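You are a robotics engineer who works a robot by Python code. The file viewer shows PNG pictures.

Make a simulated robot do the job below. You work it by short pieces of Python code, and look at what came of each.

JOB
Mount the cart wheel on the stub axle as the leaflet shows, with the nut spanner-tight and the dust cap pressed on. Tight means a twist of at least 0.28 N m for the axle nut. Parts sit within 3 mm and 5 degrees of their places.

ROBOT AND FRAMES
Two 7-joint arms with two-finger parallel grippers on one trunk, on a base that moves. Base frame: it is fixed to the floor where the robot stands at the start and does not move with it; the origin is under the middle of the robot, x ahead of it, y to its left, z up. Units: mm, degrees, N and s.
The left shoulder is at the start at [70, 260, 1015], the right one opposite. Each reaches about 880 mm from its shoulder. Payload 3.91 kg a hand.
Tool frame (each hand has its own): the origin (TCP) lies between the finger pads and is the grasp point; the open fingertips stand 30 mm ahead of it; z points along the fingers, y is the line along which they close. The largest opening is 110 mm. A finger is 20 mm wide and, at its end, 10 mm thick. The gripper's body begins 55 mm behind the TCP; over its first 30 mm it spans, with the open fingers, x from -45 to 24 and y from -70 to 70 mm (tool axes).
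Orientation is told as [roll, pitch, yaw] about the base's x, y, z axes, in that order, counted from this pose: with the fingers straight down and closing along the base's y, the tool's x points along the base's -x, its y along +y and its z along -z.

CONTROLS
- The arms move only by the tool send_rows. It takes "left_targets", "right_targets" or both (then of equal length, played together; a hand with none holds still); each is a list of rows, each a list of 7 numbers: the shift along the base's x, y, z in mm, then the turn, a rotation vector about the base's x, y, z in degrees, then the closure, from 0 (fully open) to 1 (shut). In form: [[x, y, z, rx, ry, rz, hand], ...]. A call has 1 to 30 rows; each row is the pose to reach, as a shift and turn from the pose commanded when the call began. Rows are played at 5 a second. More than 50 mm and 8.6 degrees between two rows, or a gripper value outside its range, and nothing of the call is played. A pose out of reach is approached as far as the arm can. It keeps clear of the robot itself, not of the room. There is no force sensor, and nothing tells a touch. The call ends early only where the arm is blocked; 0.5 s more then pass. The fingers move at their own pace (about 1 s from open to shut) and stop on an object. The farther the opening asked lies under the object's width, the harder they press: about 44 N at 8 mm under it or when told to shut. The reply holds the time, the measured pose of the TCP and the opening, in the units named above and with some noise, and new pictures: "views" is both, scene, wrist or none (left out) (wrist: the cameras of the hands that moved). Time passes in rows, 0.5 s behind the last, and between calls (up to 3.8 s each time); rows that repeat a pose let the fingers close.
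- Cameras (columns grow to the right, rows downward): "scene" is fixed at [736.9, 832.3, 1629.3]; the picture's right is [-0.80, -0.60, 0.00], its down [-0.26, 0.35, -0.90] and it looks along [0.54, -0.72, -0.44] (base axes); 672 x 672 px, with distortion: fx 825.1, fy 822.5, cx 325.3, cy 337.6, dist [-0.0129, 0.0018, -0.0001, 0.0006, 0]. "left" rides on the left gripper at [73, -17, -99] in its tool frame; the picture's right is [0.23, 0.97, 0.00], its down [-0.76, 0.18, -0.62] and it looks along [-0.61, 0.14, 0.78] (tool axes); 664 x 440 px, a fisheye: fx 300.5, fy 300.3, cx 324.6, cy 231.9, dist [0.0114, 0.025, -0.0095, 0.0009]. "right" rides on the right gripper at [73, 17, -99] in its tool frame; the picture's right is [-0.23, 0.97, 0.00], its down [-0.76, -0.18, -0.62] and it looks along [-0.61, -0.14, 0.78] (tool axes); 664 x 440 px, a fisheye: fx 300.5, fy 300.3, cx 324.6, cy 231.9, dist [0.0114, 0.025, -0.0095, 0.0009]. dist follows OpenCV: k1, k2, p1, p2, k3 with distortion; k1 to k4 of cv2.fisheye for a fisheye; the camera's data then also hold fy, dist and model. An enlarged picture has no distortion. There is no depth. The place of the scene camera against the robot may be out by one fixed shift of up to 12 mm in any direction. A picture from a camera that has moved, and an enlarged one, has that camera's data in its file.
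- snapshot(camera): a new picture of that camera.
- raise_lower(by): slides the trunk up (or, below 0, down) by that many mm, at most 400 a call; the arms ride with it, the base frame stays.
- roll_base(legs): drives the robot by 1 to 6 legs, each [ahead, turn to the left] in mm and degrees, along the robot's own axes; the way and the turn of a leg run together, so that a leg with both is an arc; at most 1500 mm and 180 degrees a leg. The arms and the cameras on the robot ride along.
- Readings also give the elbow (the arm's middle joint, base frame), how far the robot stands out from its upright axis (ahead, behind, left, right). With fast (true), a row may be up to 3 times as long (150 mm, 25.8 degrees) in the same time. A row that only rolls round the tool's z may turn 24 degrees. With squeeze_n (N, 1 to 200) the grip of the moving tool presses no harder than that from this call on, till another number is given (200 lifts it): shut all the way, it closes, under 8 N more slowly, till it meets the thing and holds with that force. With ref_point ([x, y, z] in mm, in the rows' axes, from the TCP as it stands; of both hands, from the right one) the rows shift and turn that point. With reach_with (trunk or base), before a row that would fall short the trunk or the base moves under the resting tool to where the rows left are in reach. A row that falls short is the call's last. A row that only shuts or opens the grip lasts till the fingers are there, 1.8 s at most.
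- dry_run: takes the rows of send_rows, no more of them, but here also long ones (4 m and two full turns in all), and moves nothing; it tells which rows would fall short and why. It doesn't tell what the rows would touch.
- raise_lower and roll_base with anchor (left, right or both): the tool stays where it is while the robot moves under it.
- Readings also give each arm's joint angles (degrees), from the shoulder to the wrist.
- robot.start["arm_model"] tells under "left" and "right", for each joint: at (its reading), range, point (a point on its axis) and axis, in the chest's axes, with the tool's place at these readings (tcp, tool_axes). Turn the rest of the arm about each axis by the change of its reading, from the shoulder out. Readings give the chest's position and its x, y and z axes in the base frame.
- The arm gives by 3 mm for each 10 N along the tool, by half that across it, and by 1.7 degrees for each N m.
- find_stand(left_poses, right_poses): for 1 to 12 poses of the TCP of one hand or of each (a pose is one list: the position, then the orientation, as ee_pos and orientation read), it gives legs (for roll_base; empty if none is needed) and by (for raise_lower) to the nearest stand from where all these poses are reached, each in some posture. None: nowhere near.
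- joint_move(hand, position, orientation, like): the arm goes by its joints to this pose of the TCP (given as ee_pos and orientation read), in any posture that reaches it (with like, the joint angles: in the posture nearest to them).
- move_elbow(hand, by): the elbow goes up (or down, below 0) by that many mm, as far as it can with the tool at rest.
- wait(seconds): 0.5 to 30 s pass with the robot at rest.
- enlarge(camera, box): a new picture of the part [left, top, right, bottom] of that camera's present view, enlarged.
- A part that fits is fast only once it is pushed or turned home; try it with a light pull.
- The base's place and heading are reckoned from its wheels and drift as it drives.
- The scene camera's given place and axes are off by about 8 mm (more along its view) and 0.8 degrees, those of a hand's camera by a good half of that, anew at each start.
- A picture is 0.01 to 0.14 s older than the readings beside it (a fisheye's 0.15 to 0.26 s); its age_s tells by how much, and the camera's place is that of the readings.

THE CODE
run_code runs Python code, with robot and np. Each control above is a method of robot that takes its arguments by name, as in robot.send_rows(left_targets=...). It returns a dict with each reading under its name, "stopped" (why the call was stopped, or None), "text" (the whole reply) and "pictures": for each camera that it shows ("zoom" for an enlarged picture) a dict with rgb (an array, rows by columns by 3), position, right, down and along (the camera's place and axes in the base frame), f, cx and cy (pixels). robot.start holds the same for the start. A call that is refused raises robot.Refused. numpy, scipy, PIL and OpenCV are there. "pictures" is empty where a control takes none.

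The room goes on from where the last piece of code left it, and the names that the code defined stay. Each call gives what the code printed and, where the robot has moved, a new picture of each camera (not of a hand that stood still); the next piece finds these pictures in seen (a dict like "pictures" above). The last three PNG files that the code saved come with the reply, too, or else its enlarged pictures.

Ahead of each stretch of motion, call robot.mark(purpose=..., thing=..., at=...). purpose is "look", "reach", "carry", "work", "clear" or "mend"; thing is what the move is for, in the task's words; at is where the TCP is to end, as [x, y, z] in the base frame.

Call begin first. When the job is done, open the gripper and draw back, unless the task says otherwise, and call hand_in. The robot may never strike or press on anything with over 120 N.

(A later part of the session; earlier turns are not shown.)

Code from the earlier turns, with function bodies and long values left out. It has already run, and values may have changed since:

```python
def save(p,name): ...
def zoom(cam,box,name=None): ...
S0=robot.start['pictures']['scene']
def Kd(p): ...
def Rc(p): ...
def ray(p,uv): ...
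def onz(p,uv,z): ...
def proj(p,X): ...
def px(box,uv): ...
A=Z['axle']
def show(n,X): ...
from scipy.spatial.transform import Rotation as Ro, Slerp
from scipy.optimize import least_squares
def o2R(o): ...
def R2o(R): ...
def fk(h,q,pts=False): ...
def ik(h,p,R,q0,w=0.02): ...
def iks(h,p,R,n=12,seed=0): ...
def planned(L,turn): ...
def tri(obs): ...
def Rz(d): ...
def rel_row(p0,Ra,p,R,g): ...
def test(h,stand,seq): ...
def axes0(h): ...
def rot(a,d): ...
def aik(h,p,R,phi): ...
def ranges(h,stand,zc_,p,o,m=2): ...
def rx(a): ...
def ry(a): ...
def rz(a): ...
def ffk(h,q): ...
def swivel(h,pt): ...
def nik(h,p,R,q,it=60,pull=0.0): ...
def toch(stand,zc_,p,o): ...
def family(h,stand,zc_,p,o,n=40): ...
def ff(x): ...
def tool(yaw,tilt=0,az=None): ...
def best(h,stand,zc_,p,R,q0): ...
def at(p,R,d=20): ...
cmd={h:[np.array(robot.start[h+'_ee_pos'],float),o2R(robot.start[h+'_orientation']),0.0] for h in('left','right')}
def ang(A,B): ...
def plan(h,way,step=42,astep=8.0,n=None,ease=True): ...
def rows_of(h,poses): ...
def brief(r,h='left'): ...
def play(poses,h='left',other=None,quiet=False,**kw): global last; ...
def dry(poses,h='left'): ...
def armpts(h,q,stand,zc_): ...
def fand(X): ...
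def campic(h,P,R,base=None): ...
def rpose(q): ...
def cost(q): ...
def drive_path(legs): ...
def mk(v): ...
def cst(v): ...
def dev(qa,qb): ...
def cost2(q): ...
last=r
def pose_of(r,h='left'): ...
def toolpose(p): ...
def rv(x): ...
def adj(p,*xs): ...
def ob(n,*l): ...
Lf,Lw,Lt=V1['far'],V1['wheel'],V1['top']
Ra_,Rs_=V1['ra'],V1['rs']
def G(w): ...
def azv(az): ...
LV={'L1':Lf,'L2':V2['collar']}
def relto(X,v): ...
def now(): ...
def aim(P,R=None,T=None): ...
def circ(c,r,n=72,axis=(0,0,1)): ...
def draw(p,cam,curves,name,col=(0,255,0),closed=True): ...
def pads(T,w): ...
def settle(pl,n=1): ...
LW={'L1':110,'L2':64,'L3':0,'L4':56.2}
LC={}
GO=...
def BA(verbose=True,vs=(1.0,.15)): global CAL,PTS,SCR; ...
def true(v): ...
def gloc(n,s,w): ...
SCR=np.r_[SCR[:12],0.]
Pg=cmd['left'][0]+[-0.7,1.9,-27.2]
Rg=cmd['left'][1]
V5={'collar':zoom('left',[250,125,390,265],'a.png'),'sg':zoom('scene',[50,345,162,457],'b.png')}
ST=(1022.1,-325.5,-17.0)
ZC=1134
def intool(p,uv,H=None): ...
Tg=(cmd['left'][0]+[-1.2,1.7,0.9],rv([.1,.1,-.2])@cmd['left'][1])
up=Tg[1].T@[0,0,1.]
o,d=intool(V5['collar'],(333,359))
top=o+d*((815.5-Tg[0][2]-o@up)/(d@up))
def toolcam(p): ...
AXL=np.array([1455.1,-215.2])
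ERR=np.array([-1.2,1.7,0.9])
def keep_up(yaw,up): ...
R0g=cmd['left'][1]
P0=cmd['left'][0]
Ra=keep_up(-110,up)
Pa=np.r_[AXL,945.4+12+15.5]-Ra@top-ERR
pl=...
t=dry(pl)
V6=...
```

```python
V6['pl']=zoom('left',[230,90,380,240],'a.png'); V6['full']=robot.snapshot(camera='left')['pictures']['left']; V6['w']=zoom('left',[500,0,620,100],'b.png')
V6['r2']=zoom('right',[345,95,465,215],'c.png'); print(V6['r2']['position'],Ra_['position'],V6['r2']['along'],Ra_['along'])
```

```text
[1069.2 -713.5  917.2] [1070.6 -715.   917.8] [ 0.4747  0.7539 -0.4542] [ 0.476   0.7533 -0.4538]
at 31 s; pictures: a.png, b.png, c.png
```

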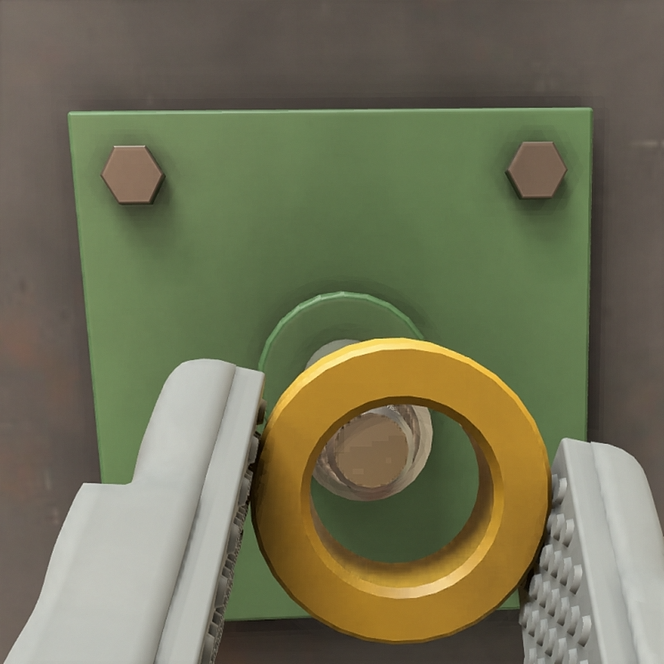

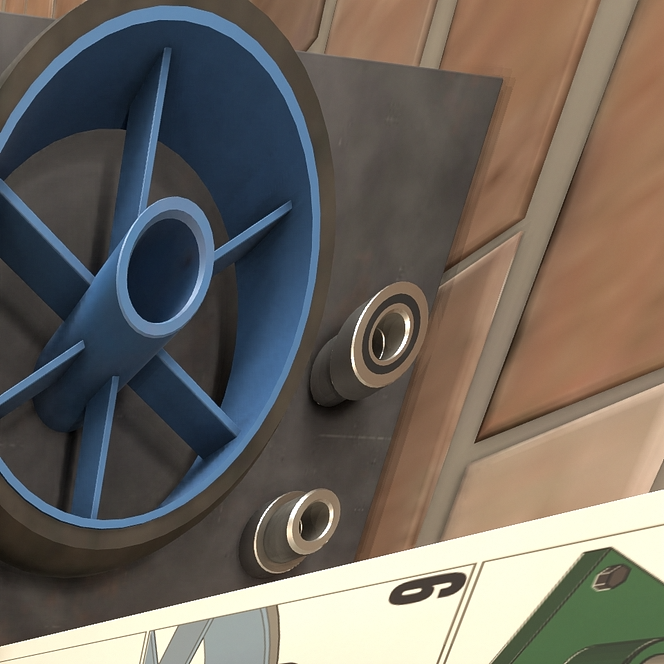

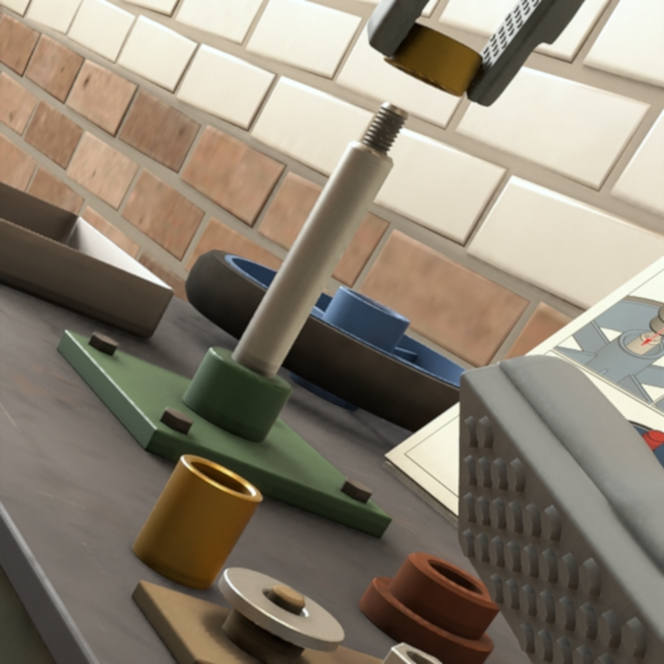

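```python
def fixR(p):
    q=dict(p)
    for k in('position','right','down','along'): q[k]=Ra_[k]
    return q
LV['L6']=V6['l']; LW['L6']=33.5; LC['L6']=(cmd['left'][0].copy(),cmd['left'][1].copy())
ob('tip',(V6['l'],'L6',(298.5,310)))
ob('plNL',(V6['pl'],'L6',(68,112)))
ob('plFL',(V6['pl'],'L6',(593,108)),(A,'S',(62,461)))
ob('boltNL',(V6['pl'],'L6',(132,175)),(A,'S',(349,561)),(Ra_,'R',(106,340)))
ob('boltFL',(V6['pl'],'L6',(537,169)),(A,'S',(124,446)))
ob('boltNR',(A,'S',(549,438)),(Ra_,'R',(181,417)),(Lt,'L1',(535,125)))
ob('hub',(V6['w'],'L6',(165,265))); ob('outer',(V6['w'],'L6',(392,331))); ob('inner',(V6['w'],'L6',(316,520))); ob('tabBL',(V6['w'],'L6',(503,78)))
r6=fixR(V6['r']); sh=np.array([1.2,2.0])
GO+=[('s3',V6['s'],'S','L6',(443,63)),('s4',V6['s'],'S','L6',(487,88)),('b4',r6,'R','L6',sh+(363,122)),('b3',r6,'R','L6',sh+(416,153)),('b2',r6,'R','L6',sh+(541,225)),('b1',r6,'R','L6',sh+(591,254))]
BA()
T6=true('L6'); print('true-cmd',T6[0]-cmd['left'][0],np.degrees(Ro.from_matrix(T6[1]@cmd['left'][1].T).as_rotvec()),R2o(T6[1]))
o,d=intool(V5['collar'],(333,361)); top=o+d*((815.5-Tg[0][2]-o@up)/(d@up)); cw=T6[0]+T6[1]@top; uw=T6[1]@up; print('collar top',cw,'axis',uw)
c6=adj(V6['l'],CAL['L6'],CAL['H']); tip=PTS['tip']
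draw(V6['l'],c6,[circ(tip,5),circ(tip-[0,0,19.5],10),circ(tip-[0,0,112.5],19),circ(tip-[0,0,112],10),circ(cw-uw*14.5,10.5,axis=uw),circ(cw,11.7,axis=uw)],'a.png')
draw(V6['s'],adj(V6['s'],CAL['S']),[circ(tip,5),circ(tip-[0,0,19.5],10),circ(cw-uw*15.5,17,axis=uw),circ(cw,11.7,axis=uw)],'b.png')
print('centre bottom - tip',cw-uw*15.5-tip)
```

```text
rms 0.73
S [ 8.680e+00 -1.090e+00 -1.362e+01 -1.030e+00  1.000e-02 -2.000e-02]
R [-3.69 -1.38 -2.85  0.21  0.04  0.33]
H [ 2.85 -2.4   2.97  0.28  0.02 -0.22]
L1 [ 0.71 -0.02 -1.38 -0.16 -0.02 -0.08]
L2 [-2.38  0.36 -0.75 -0.08  0.94 -0.59]
L3 [ 0.55 -0.05 -0.7  -0.11 -0.07  0.14]
L4 [-0.06 -1.61  1.3  -0.19 -0.16 -0.08]
L6 [0.61 2.21 1.18 0.15 0.16 0.06]
grip [  23.5  -65.2   46.2   25.4   10.     2.5   29.9    5.6   16.5  -49.7
   32.1 -107.1   -7.1]
  res lfoot S [-0.3  3.9]
  gres (10, -55, 30) L1 L1 [-2.5  0.2]
  gres (-10, -55, 30) L1 L1 [-2.4 -1.1]
  gres (10, 55, 30) L1 L1 [1.8 0.3]
  gres b1 S L2 [-1.2 -3.2]
  gres f-30 S L1 [-2.   0.6]
  gres (10, 1, 30) L3 L3 [-1.9 -0.9]
{'bdFL': [1517.6, -441.2, 804.9], 'bdFR': [1513.5, -486.8, 804.1], 'bdNL': [1299.7, -417.9, 805.2], 'bdNR': [1294.3, -459.3, 804.8], 'boltFL': [1505.7, -173.6, 814.8], 'boltNL': [1414.2, -163.2, 815.1], 'boltNR': [1403.8, -255.0, 814.8], 'bush': [1444.1, -381.5, 823.2], 'collar': [1853.4, 76.8, 815.3], 'collar2': [1783.9, 86.3, 816.2], 'hub': [1679.5, 1.1, 860.2], 'inner': [1830.1, -94.4, 824.5], 'lfoot': [1808.0, -162.4, 802.0], 'nut': [1381.9, -445.6, 814.9], 'outer': [1855.3, -7.3, 824.9], 'peg': [1326.5, -441.4, 822.1], 'plFL': [1521.0, -161.8, 809.7], 'plFR': [1507.9, -279.0, 809.3], 'plNL': [1402.2, -148.0, 809.8], 'plNR': [1388.5, -266.1, 809.3], 'ring': [1305.4, -520.5, 820.6], 'sleeve': [1333.1, -384.4, 830.5], 'spoke1': [1666.2, -86.6, 841.8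], 'tabBL': [1926.6, 113.6, 800.1], 'tip': [1454.5, -214.6, 946.1]}
true-cmd [-0.12420553  0.44498485  0.13653388] [ 0.00364967 -0.19559734 -0.22814199] [ 8.96500689e-02  2.29725798e+01 -1.10150928e+02]
collar top [1456.27485645 -216.714622    972.15017366] axis [-5.81396068e-03  5.19344774e-04  9.99982964e-01]
centre bottom - tip [ 1.85771758 -2.17047965 10.5213395 ]
at 31 s; pictures: a.png, b.png
```

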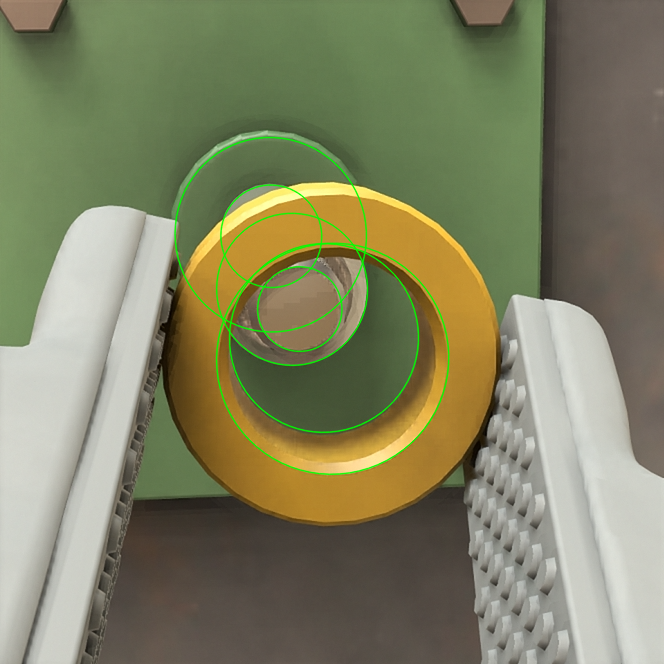

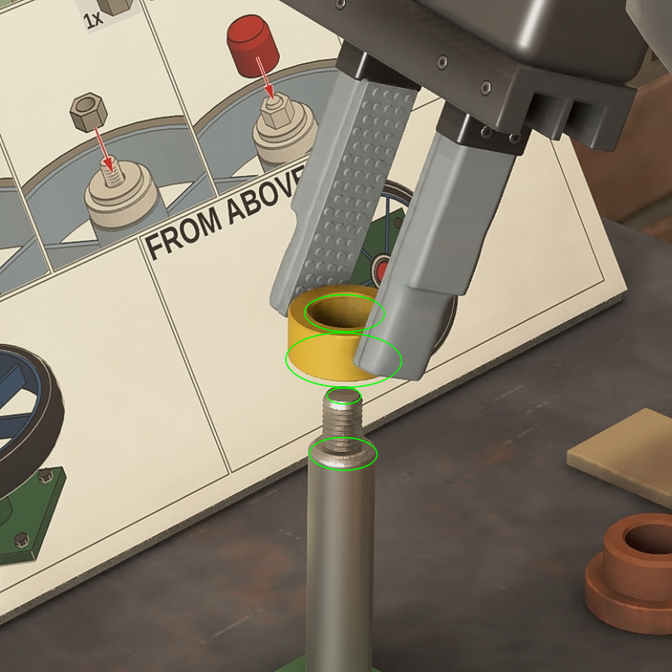

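```python
P1=cmd['left'][0]+[-1.85,2.15,0]; R1=cmd['left'][1]
pl=plan('left',[(P1-[0,0,8],R1),(P1-[0,0,27],R1)],step=12)
r=play(settle(pl),views='wrist')
def held_vs_axle(p,uv,z,top,up,hb):
    """offset of a point of the axle (pixel uv, height z above the held part's top) from the held part's axis, in the tool and base frames"""
    o,d=intool(p,uv); X=o+d*((z-(o-top)@up)/(d@up)); e=X-top; e-=up*(e@up); return cmd['left'][1]@e
V7={'l':zoom('left',[250,125,390,265])}
dz=946.1-(972.15-27); tc=toolcam(V7['l'])
draw(V7['l'],tc,[circ(top+up*dz,5,axis=up),circ(top+up*(dz-19.5),10,axis=up),circ(top,11.7,axis=up)],'a.png')
```

```text
t 32.0 stopped None | pos [1448.1, -223.6, 962.4] ori [-0.1, 22.6, -110.3] w 33.5 
 q [128.6, 11.3, -122.9, 135.9, -69.4, 19.7, 108.5] elbow [1472.0, -136.8, 1358.1] chest [1023.4, -325.6, 1134.6]
 meas-cmd [-2.63  1.56  0.11] [-0.29  0.1  -0.3 ]
at 32 s; pictures: scene, left, a.png
```

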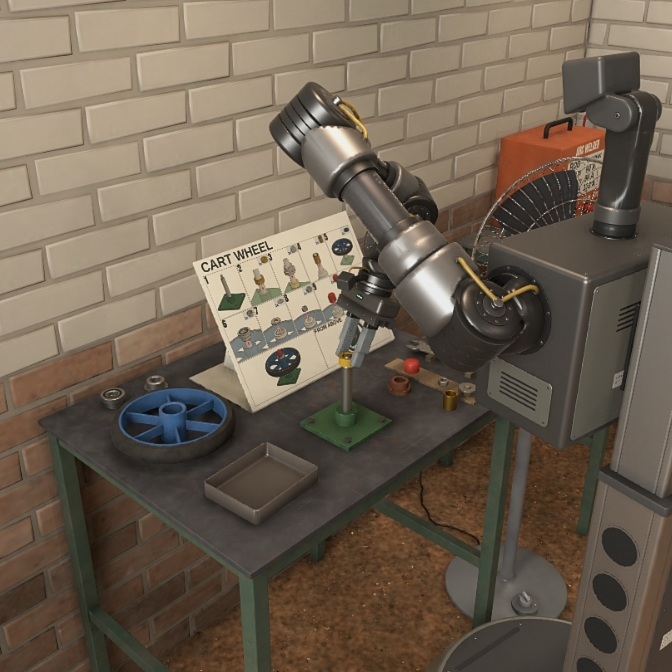

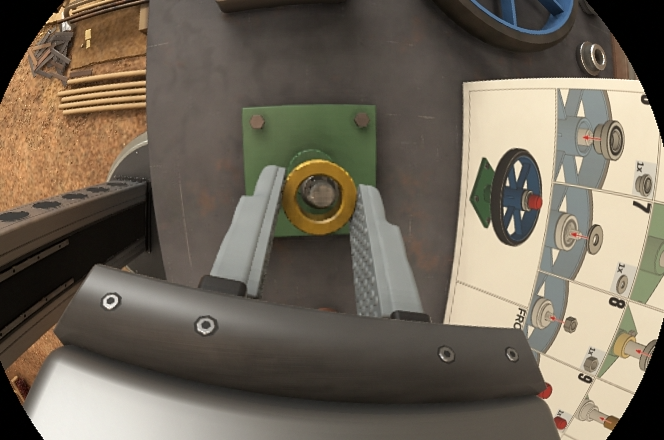

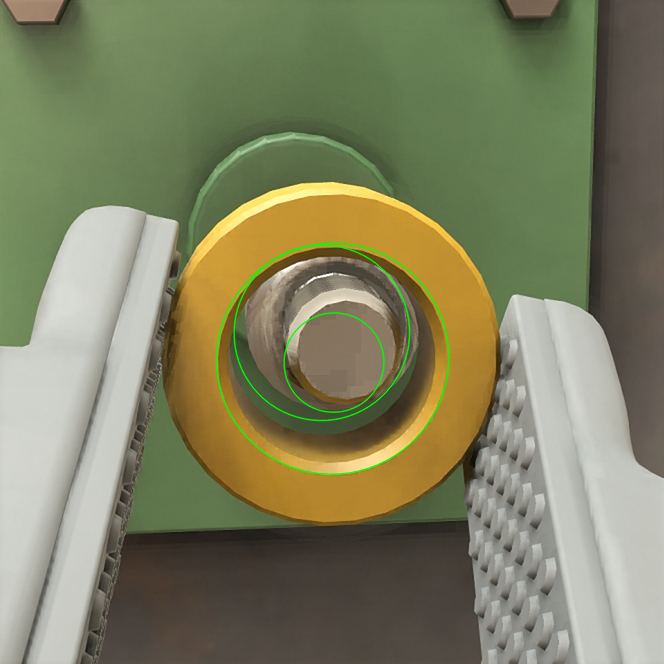

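```python
e=held_vs_axle(V7['l'],(348,350),dz,top,up,14.5); print(e)
P1=cmd['left'][0]+[e[0],e[1],0]
pl=[(P1-[0,0,1],R1,1.0),(P1-[0,0,2],R1,1.0),(P1-[0,0,5],R1,1.0),(P1-[0,0,9],R1,1.0),(P1-[0,0,13],R1,1.0)]
r=play(settle(pl),views='wrist')
V7={'l':zoom('left',[250,125,390,265])}
dz+=13; tc=toolcam(V7['l'])
draw(V7['l'],tc,[circ(top+up*dz,5,axis=up),circ(top+up*(dz-19.5),10,axis=up),circ(top,11.7,axis=up)],'a.png'); zoom('right',[375,75,455,155],'b.png');
```

```text
[1.59029799 1.0448667  0.00322832]
t 33.6 stopped None | pos [1449.8, -222.8, 950.2] ori [-0.1, 22.6, -110.4] w 33.5 
 q [126.5, 11.1, -123.7, 135.8, -69.4, 17.5, 108.9] elbow [1478.3, -142.8, 1345.0] chest [1023.4, -325.7, 1134.5]
 meas-cmd [-2.52  1.31  0.91] [-0.29  0.1  -0.4 ]
at 34 s; pictures: scene, left, a.png, b.png
```

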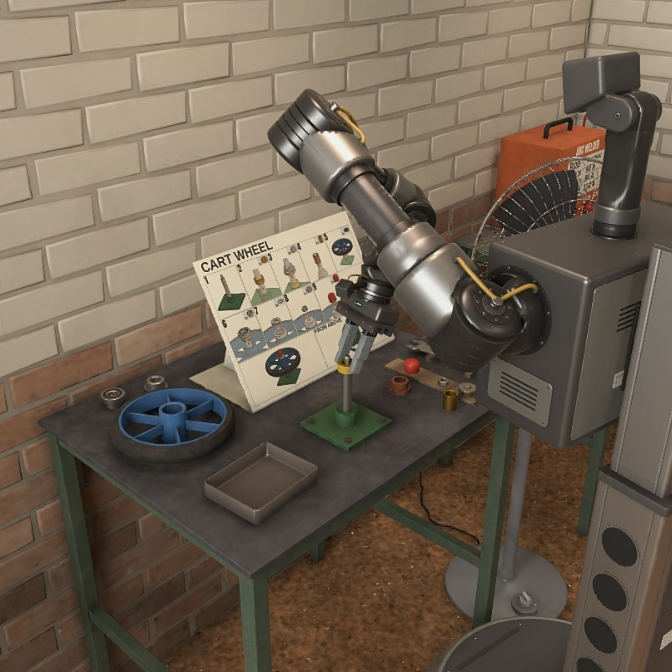

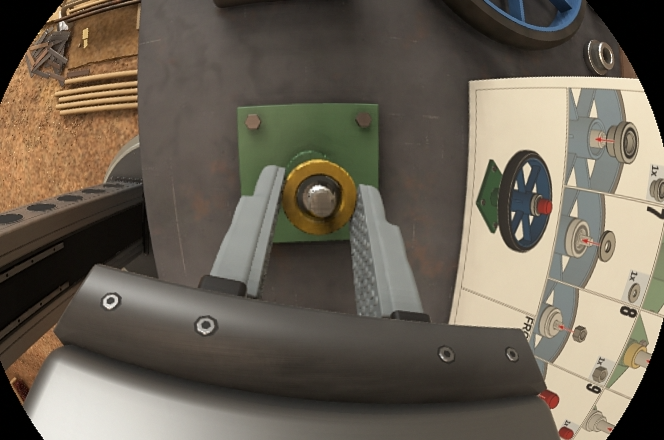

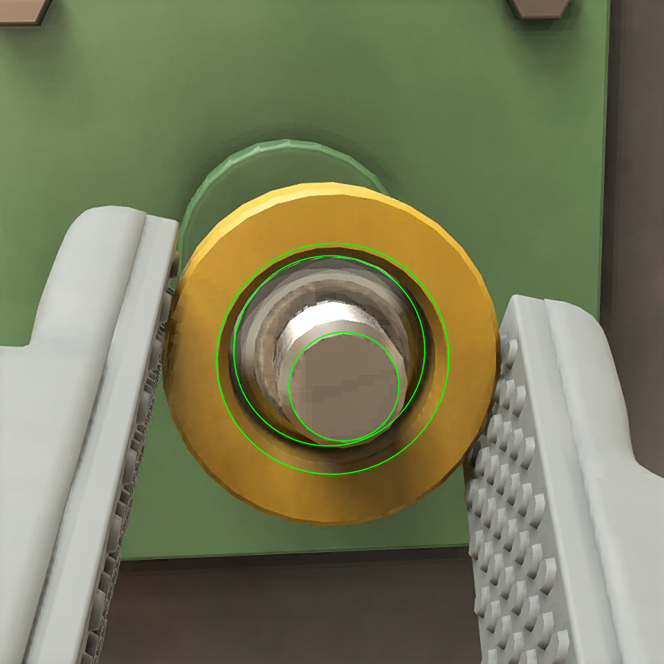

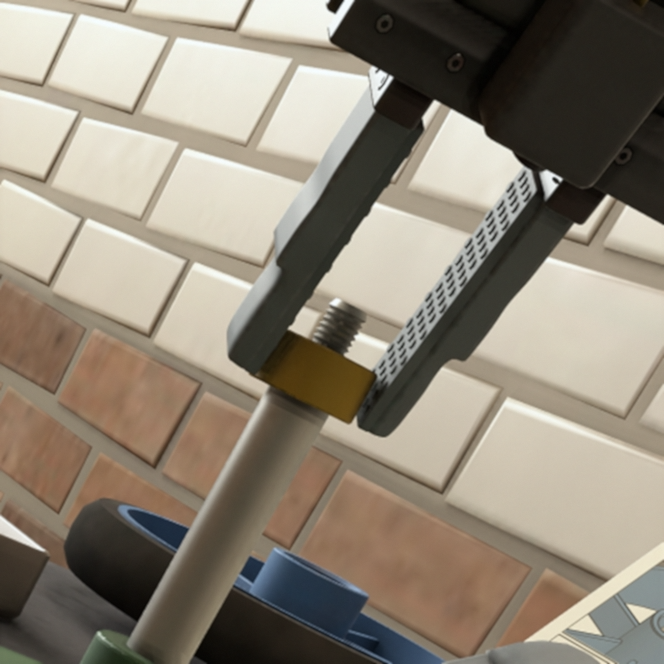

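```python
CA=cmd['left'][0].copy()  # command with the collar's top at 932.15
pl=plan('left',[(CA-[0,0,81.5],R1)],step=18)
r=play(pl,views='wrist')
zoom('right',[350,95,450,195],'a.png'); zoom('scene',[295,335,395,435],'b.png');
```

```text
t 35.2 stopped None | pos [1450.5, -222.5, 867.5] ori [-0.2, 22.6, -110.3] w 33.5 
 q [114.6, 7.7, -129.3, 132.9, -68.8, 5.2, 111.6] elbow [1510.7, -174.1, 1272.8] chest [1021.4, -325.1, 1134.2]
 meas-cmd [-1.82  1.61 -0.29] [-0.25  0.18 -0.26]
at 35 s; pictures: scene, left, a.png, b.png
```

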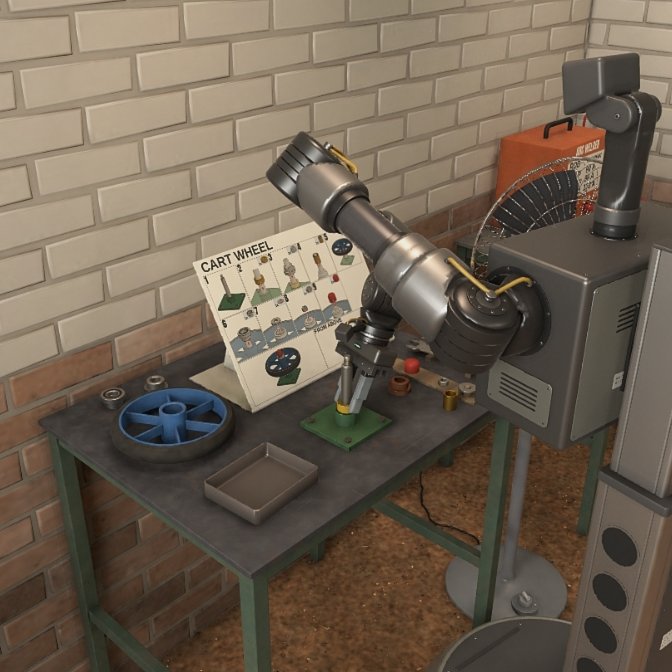

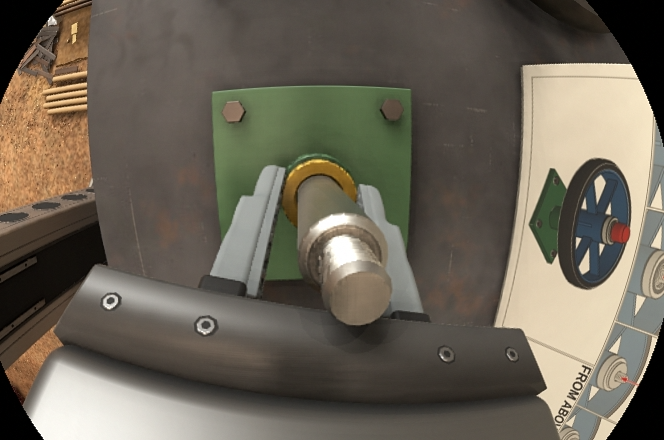

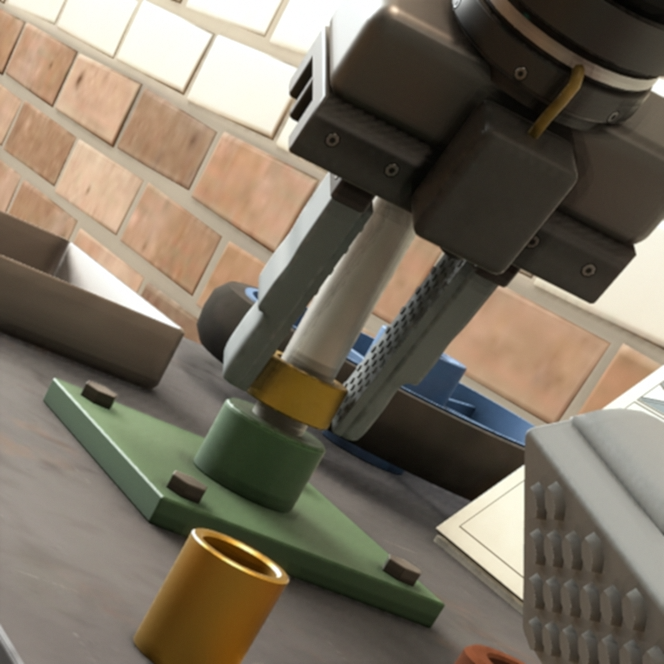

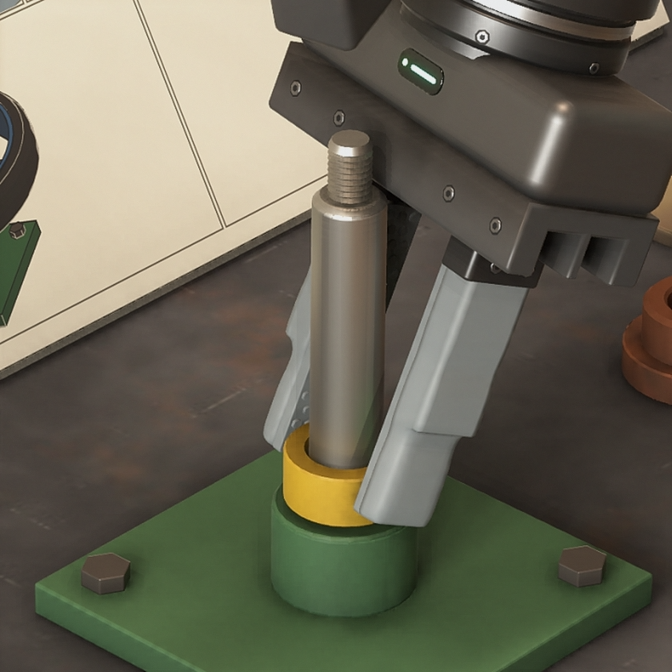

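```python
cS0=adj(S0,CAL['S']); zl=zoom('right',[470,90,570,190],'a.png'); zl2=zoom('scene',[165,240,277,352],'b.png')
cRf=adj(fixR(robot.snapshot(camera='right')['pictures']['right']),CAL['R'])
LTL=tri([(cS0,(193,262)),(cRf,(503,113))]); LBL=tri([(cS0,(254,411)),(adj(V6['full'],CAL['L6'],CAL['H']),(447,85)),(adj(Ra_,CAL['R']),(386,457))]); print(LTL,LBL)
LTR=onz(cS0,(346,211),LTL[0][2]); LBR=onz(cS0,(394,339),LBL[0][2]); print(LTR,LBR)
LP=np.array([(1-a)*((1-b)*LBL[0]+b*LTL[0])+a*((1-b)*LBR+b*LTR) for a in np.linspace(0,1,30) for b in np.linspace(0,1,30)])
HP=np.array([[x,y,z] for x in(-24,0,24) for y in(-68,-35,0,35,68) for z in(-55,-100)]+[[x,y,z] for x in(-45,) for y in(-18,18) for z in(-60,-100)]+[[73+a,-17+b,-108+c] for a in(-12,26) for b in(-20,20) for c in(-22,20)]+[[0,y,z] for y in(-45,45) for z in(30,0,-30)],float)
def clearance(poses,q=None,pts=None):
    q=np.array(last['left_joint angles'] if q is None else q); out=[]; pts=LP if pts is None else pts
    for p,R,g in poses:
        H=Rz(ST[2]).T; q,e=nik('left',H@(p-[ST[0],ST[1],ZC]),H@R,q,it=12,pull=3)
        X=armpts('left',q,ST,ZC)[:27]; d1=np.min(np.linalg.norm(X[:,None]-pts[None],axis=2))-62
        d2=np.min(np.linalg.norm((p+HP@R.T)[:,None]-pts[None],axis=2)); out.append((round(d1),round(d2)))
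    return out,q.round()
IB=PTS['inner'].copy(); AZ=-35; Rb=tool(AZ-180,15); Pb=np.r_[(IB-azv(AZ)*7.5)[:2],844.5]-[-1.2,1.5,0.5]
P0=cmd['left'][0]
pl=plan('left',[(P0+[-1,-3,50],R1,G(60)),(P0+[2,2,124],R1),((1530,-140,1005),tool(-130,20)),((1660,-35,985),tool(-170,17)),((1775,-55,935),tool(-205,15)),(Pb+[0,0,36],Rb,G(58))])
cmd['left'][2]=G(60); pl=plan('left',[(P0+[-1,-3,50],R1,G(60)),(P0+[2,2,124],R1),((1530,-140,1005),tool(-130,20)),((1660,-35,985),tool(-170,17)),((1775,-55,935),tool(-205,15)),(Pb+[0,0,36],Rb,G(58))]); cmd['left'][2]=1.0
print(clearance(pl+[(Pb,Rb,0)])); t=dry(pl+[(Pb,Rb,G(58))])
```

```text
(array([1763.75630693, -155.89664049, 1066.37906793]), [2.69, 2.69]) (array([1616.77391845, -141.85008133,  806.4111082 ]), [1.07, 1.43, 1.09])
[1713.42032041 -573.69546288 1066.37906793] [1565.45128319 -553.03109362  806.4111082 ]
([(186, 122), (206, 142), (225, 161), (234, 167), (222, 151), (206, 132), (189, 114), (172, 97), (157, 85), (145, 81), (135, 79), (120, 73), (104, 64), (86, 49), (71, 39), (58, 40), (45, 36), (36, 42), (28, 45), (21, 58)], array([  97.,   34., -126.,   48.,  -53.,   25.,  -84.]))
dry 20 rows: every row is in reach
at 35 s; pictures: scene, a.png, b.png
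```

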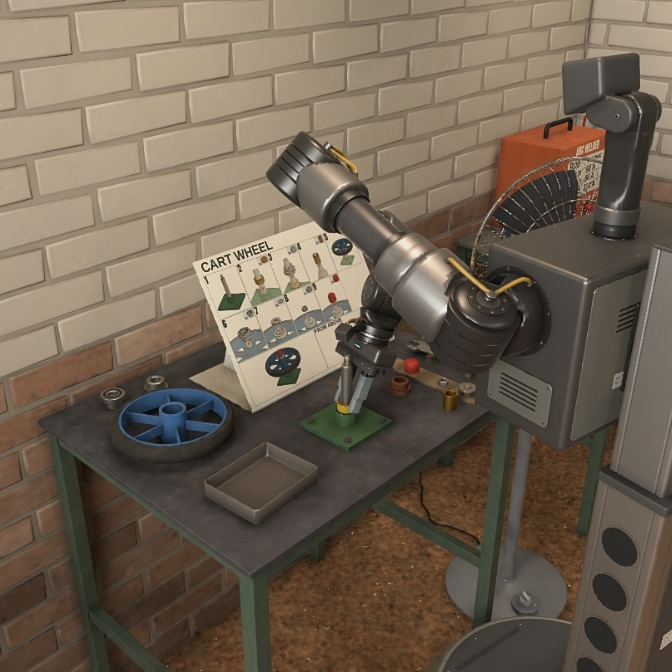

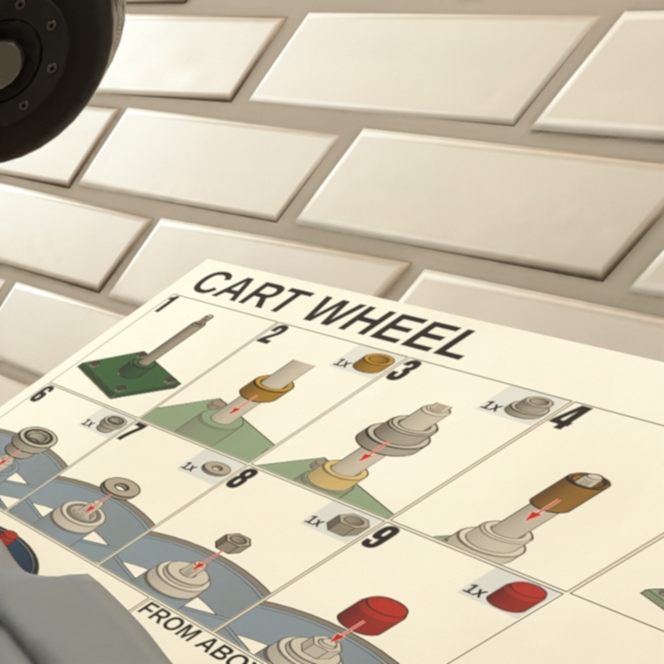

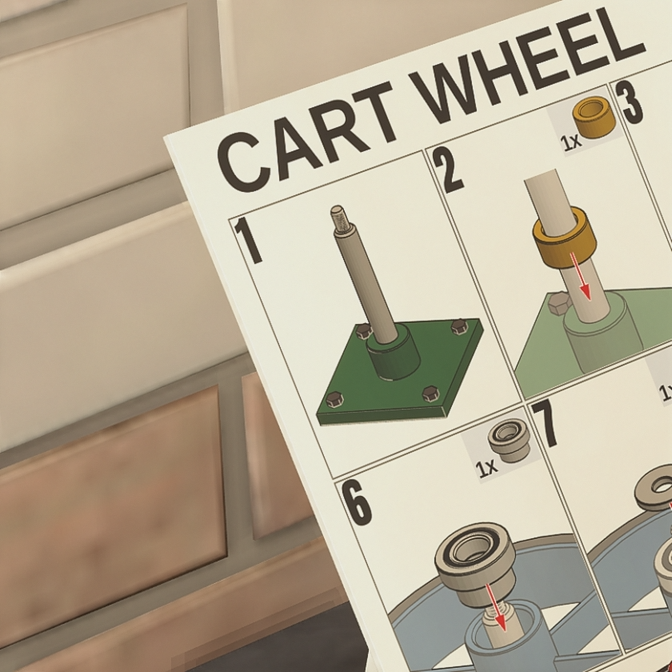

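```python
AZ=-60; Rb=tool(AZ-180,17); Pb=np.r_[(IB-azv(AZ)*8.3)[:2],844.5]-[-1.2,1.5,0.5]
cmd['left'][2]=G(60); pl=plan('left',[(P0+[-1,-3,50],R1,G(60)),(P0+[2,2,124],R1),((1530,-140,1005),tool(-135,19)),((1660,-30,985),tool(-180,16)),((1775,-45,935),tool(-222,17)),(Pb+[0,0,32],Rb,G(60))]); cmd['left'][2]=1.0
print(clearance(pl+[(Pb,Rb,0)])); t=dry(pl+[(Pb,Rb,G(58))])
if 'every row' in t:
    robot.mark(purpose='clear',thing='spacer collar',at=(P0+[0,0,124]).round().tolist())
    play([(P0,R1,G(60))]+pl[:4],quiet=True) if False else None
    r=play([(P0,R1,G(60))],quiet=True)
    robot.mark(purpose='reach',thing='inner bearing',at=Pb.round().tolist())
    r=play(settle(pl),views='both')
    V8={'l':zoom('left',[245,125,395,275]),'s':zoom('scene',[95,305,207,417])}
    Tn=(cmd['left'][0]+[-1.2,1.5,0.5],cmd['left'][1])
    draw(V8['l'],campic('left',*Tn,base=V8['l']) if False else adj(V8['l'],CAL['H']),[circ(IB,11.7),circ(IB-[0,0,13],23),IB],'a.png'); save(V8['s'],'b.png'); zoom('right',[350,95,450,195],'c.png')
```

```text
([(186, 122), (206, 142), (225, 161), (234, 168), (226, 154), (211, 137), (195, 120), (180, 105), (166, 92), (155, 86), (146, 84), (138, 82), (125, 77), (113, 73), (102, 66), (91, 58), (82, 53), (76, 53), (66, 56), (57, 53), (44, 57), (35, 69)], array([  95.,   32., -129.,   39.,  -51.,   38., -112.]))
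dry 22 rows: every row is in reach
t 40.9 stopped None | pos [1824.8, -88.7, 876.0] ori [-0.1, 17.1, 120.0] w 60.4 
 q [99.2, 33.5, -128.9, 42.5, -53.2, 37.4, -111.5] elbow [1530.0, -13.3, 1173.8] chest [1022.0, -324.5, 1135.7]
 meas-cmd [-2.35  0.06 -0.  ] [-0.04 -0.13  0.03]
at 41 s; pictures: scene, left, a.png, b.png, c.png
```

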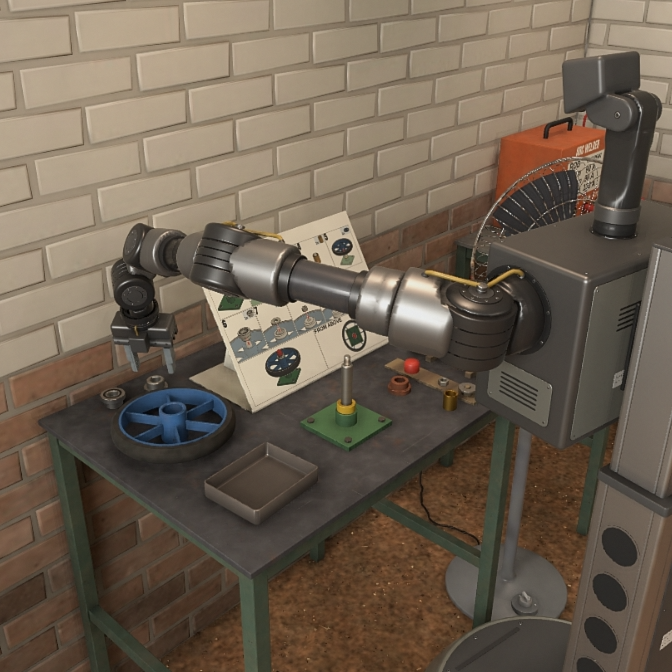

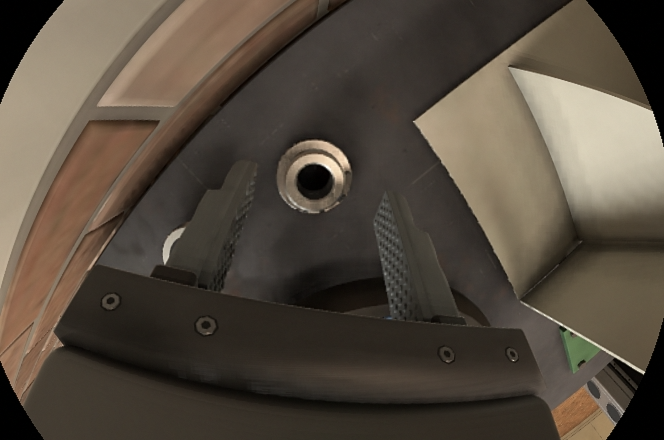

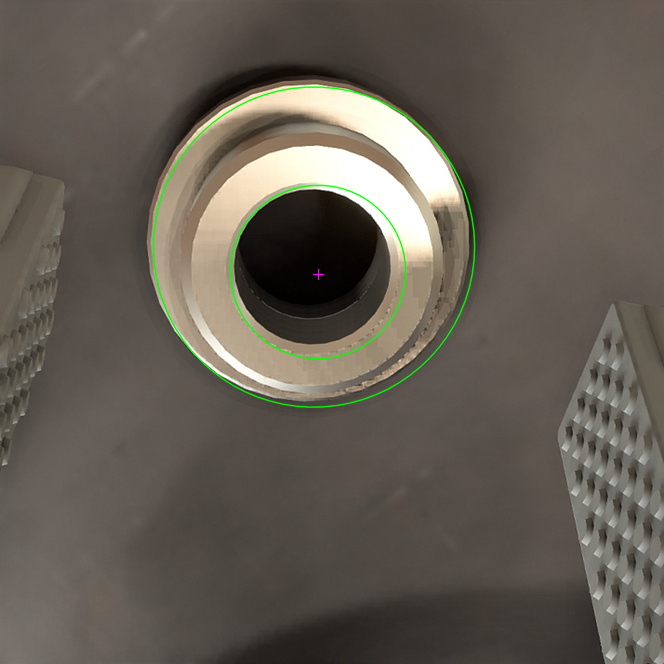

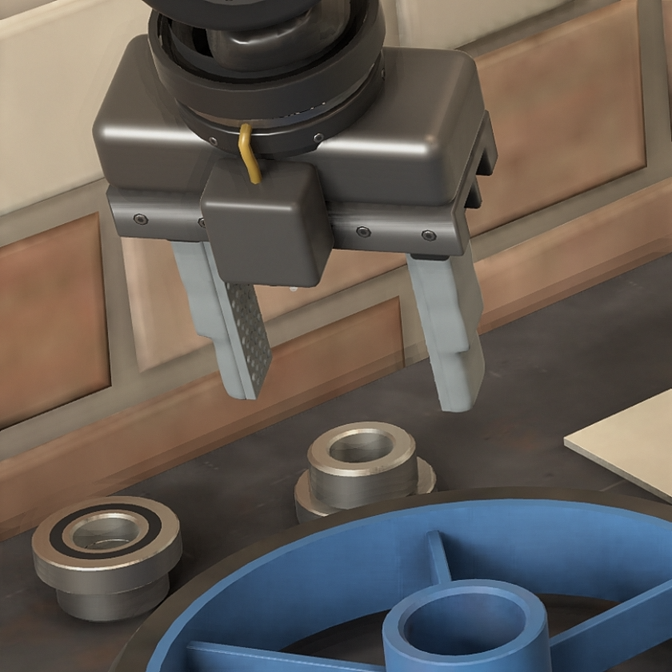

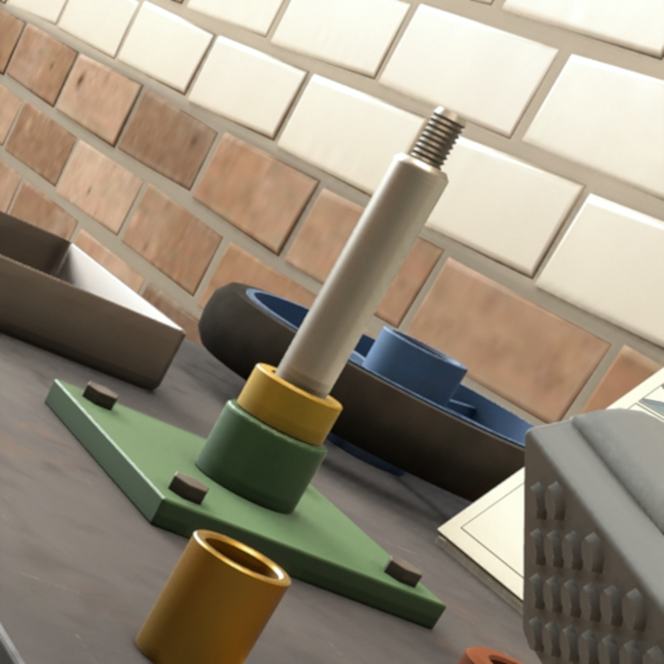

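```python
def locate(marks=(),hand=(),w=60,sp=1.5,sr=.25):
    """true tool pose. marks: (camera with calibration applied, name or tool point, uv); hand: (hand picture, world point, uv)"""
    P0,R0_=cmd['left'][0]+[-1.2,1.2,.4],rv([0,.05,-.2])@cmd['left'][1]
    def pose(x): return P0+x[:3],rv(x[3:])@R0_
    def f(x):
        P,R=pose(x); r=[]
        for c,n,uv in marks: r+=list((proj(c,P+R@(gloc(n,SCR,w) if isinstance(n,str) else np.array(n)))-uv)/1.2)
        for p,X,uv in hand: r+=list((proj(toolcam(p),R.T@(np.array(X)-P))-uv)/2.5)
        return np.r_[r,x[:3]/sp,x[3:]/sr]
    s=least_squares(f,np.zeros(6)); P,R=pose(s.x); print('located-cmd',(P-cmd['left'][0]).round(2),np.degrees(Ro.from_matrix(R@cmd['left'][1].T).as_rotvec()).round(2),'res',s.fun[:-6].round(1)); return P,R
def SC(p): return adj(p,CAL['S'])
c8=SC(V8['s']); print(proj(c8,IB))
T8=locate([(c8,'b4',(140,219)),(c8,'b2',(363,232)),(c8,'b1',(429,235))],[(V8['l'],IB,(313,269))])
fl=tri([(c8,(366,482)),(adj(V8['l'],CAL['H']),(308,240))]); print('flange top',fl)
tgt=np.r_[(IB-azv(AZ)*8.3)[:2],844.6]; mv=tgt-T8[0]; print(mv)
Pg=cmd['left'][0]+mv; Rg=cmd['left'][1]
draw(V8['s'],c8,[circ(IB,11.7),circ(IB-[0,0,1],16.5),circ(IB-[0,0,13],23),circ(IB-[0,0,13],16.5),circ(IB-[0,0,23],23),circ(PTS['outer']-[0,0,1],23),circ(PTS['outer']-[0,0,10],23),circ(PTS['outer']-[0,0,23],16.5)],'a.png')
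```

```text
[362.70168646 446.14591974]
located-cmd [-2.23  1.67  0.35] [-0.02  0.07 -0.23] res [ 0.   0.1  0.3 -0.4 -0.2  0.2  0.2  0.1]
flange top (array([1831.75998024,  -95.28502161,  809.8700329 ]), [0.25, 0.25])
[  1.03366274  -0.1731072  -31.7456407 ]
at 41 s; pictures: a.png
```

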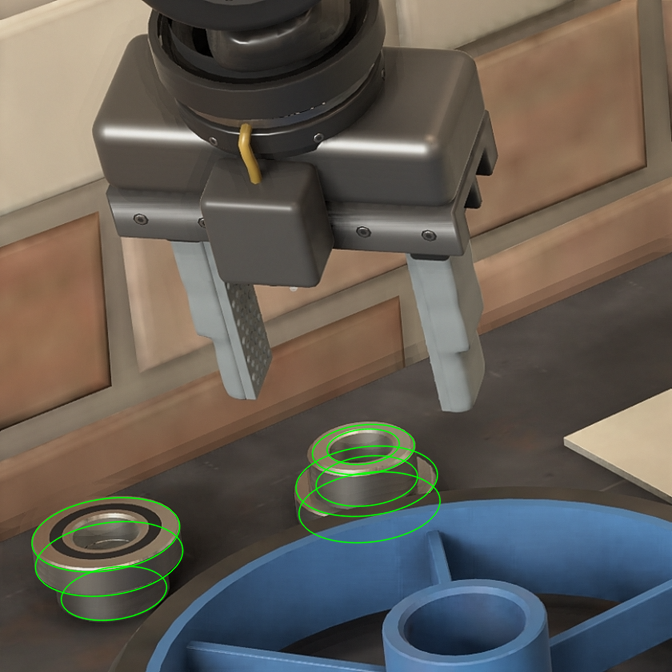

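```python
Pg=Pg-[0,0,1.0]
pl=plan('left',[(Pg,Rg,G(50))],step=15)
r=play(pl+[pl[-1],(Pg,Rg,1.0)],views='both',squeeze_n=15)
V9={'l':zoom('left',[245,125,395,275],'a.png'),'s':zoom('scene',[95,305,207,417],'b.png')}
```

```text
t 43.7 stopped None | pos [1825.4, -87.7, 843.5] ori [0.1, 16.8, 120.1] w 34.4 
 q [95.1, 32.3, -129.3, 39.1, -50.1, 38.3, -111.3] elbow [1534.8, -20.9, 1144.7] chest [1021.7, -324.5, 1135.7]
 meas-cmd [-2.78  1.23  0.25] [0.13 0.18 0.07]
at 44 s; pictures: scene, left, a.png, b.png
```

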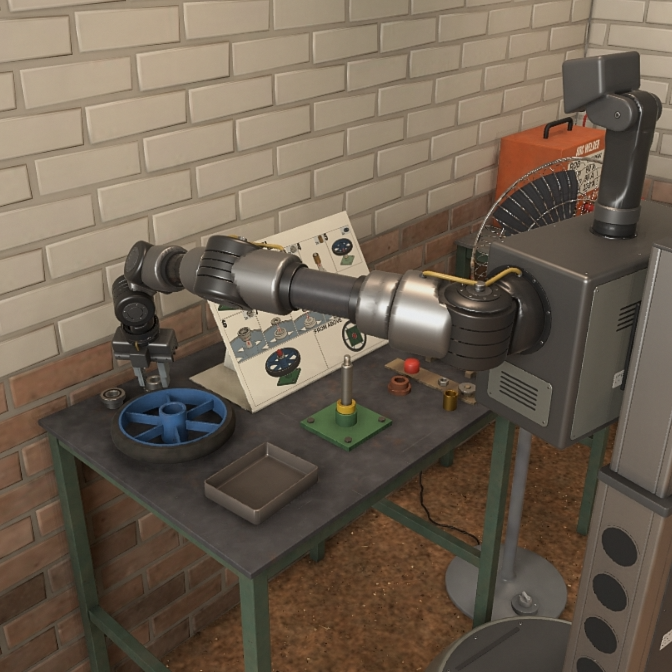

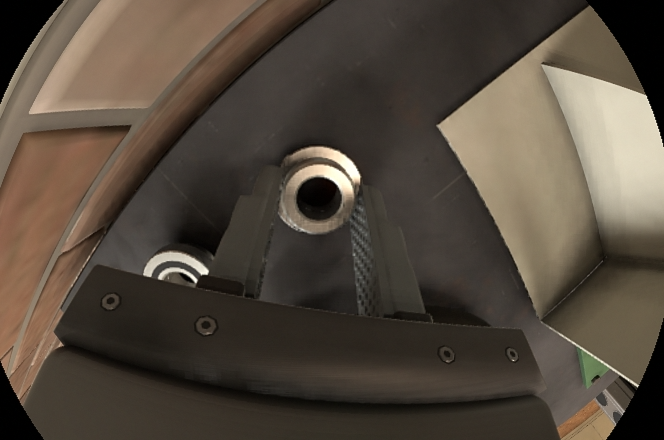

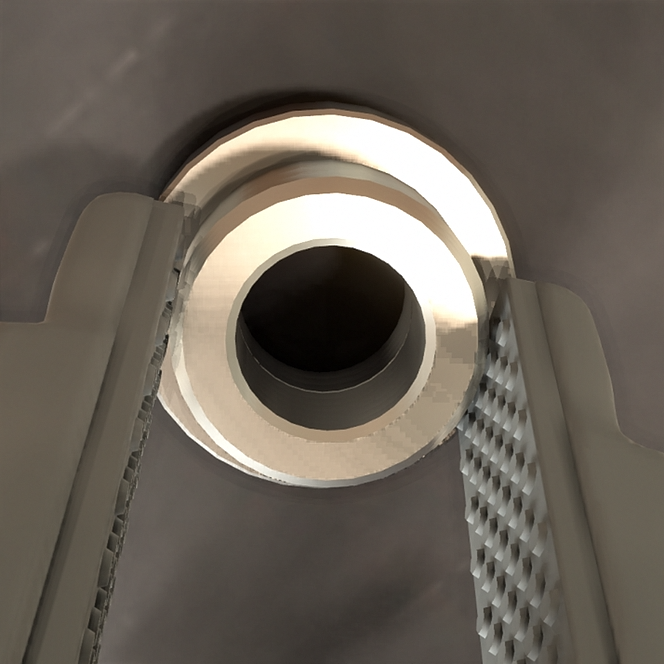

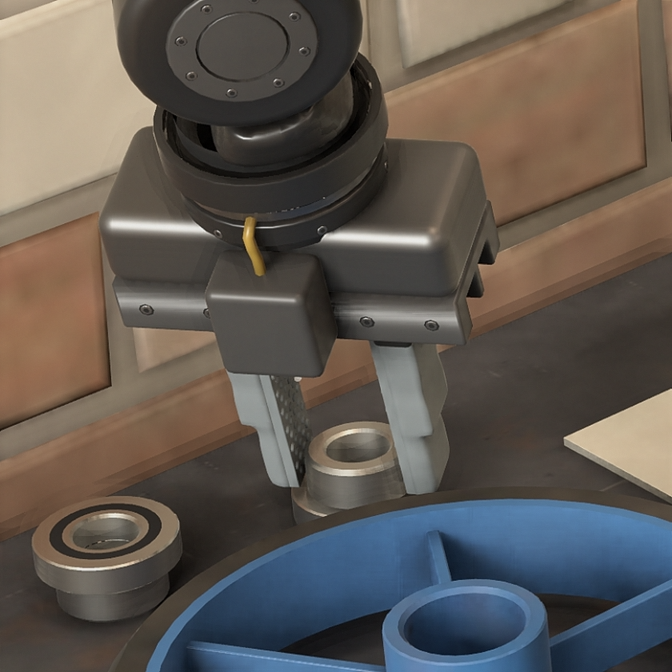

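```python
c9=SC(V9['s']); T9=locate([(c9,'b4',(146,310)),(c9,'b2',(366,322)),(c9,'b1',(432,325))])
def grasped(p,uv,T,ztop):
    up=T[1].T@[0,0,1.]; o,d=intool(p,uv); top=o+d*((ztop-T[0][2]-o@up)/(d@up)); print('top in tool',top.round(2),'world',(T[0]+T[1]@top).round(1),'up',up.round(3)); return top,up
top,up=grasped(V9['l'],(331,340),T9,824.5)
draw(V9['l'],toolcam(V9['l']),[circ(top,11.7,axis=up),circ(top-up*23,10.5,axis=up),circ(top-up*15,23,axis=up)],'a.png')
TIP=PTS['tip'].copy(); ERR=np.array([-1.8,1.0,0.3])
R0g=cmd['left'][1]; P0=cmd['left'][0]; Ra=keep_up(-290,up)
Pa=TIP+[0,0,3+23.5]-Ra@top-ERR
pl=plan('left',[(P0+[-4,8,50],R0g),((1760,-35,945),keep_up(-246,up)),((1630,-30,1000),keep_up(-262,up)),(Pa+[28,36,28],keep_up(-285,up)),(Pa+[0,0,16],Ra),(Pa,Ra)])
print(clearance(pl)); t=dry(pl)
if 'every row' in t:
    robot.mark(purpose='carry',thing='inner bearing',at=(Pa-[0,0,101]).round().tolist()); r=play(settle(pl),views='both')
    V10={'l':zoom('left',[245,125,395,275]),'s':zoom('scene',[290,290,402,402],'c.png')}
    dz=-26.5; draw(V10['l'],toolcam(V10['l']),[circ(top+up*dz,5,axis=up),circ(top+up*(dz-19.5),10,axis=up),circ(top,11.7,axis=up)],'b.png')
```

```text
located-cmd [-0.58  1.93  0.36] [-0.06  0.14 -0.18] res [-0.2 -0.4  0.7 -0.1 -0.4  0.4]
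top in tool [ 2.52 -0.05 20.76] world [1831.8  -94.4  824.5] up [ 0.292  0.003 -0.956]
([(43, 61), (63, 56), (78, 66), (95, 62), (108, 60), (126, 75), (148, 98), (170, 122), (179, 117), (183, 117), (189, 129), (199, 147), (215, 166), (223, 178), (215, 170)], array([ 128.,   51., -116.,  137.,  -58.,   21.,  -94.]))
dry 15 rows: every row is in reach
t 47.3 stopped None | pos [1456.5, -206.7, 991.4] ori [-0.1, 17.3, 70.2] w 34.4 
 q [124.3, 51.8, -110.1, 137.2, -61.6, 21.2, -92.9] elbow [1457.9, 106.5, 1268.2] chest [1022.9, -325.5, 1136.1]
 meas-cmd [-2.66  0.87 -0.04] [-0.31  0.01  0.23]
at 47 s; pictures: scene, left, a.png, c.png, b.png
```

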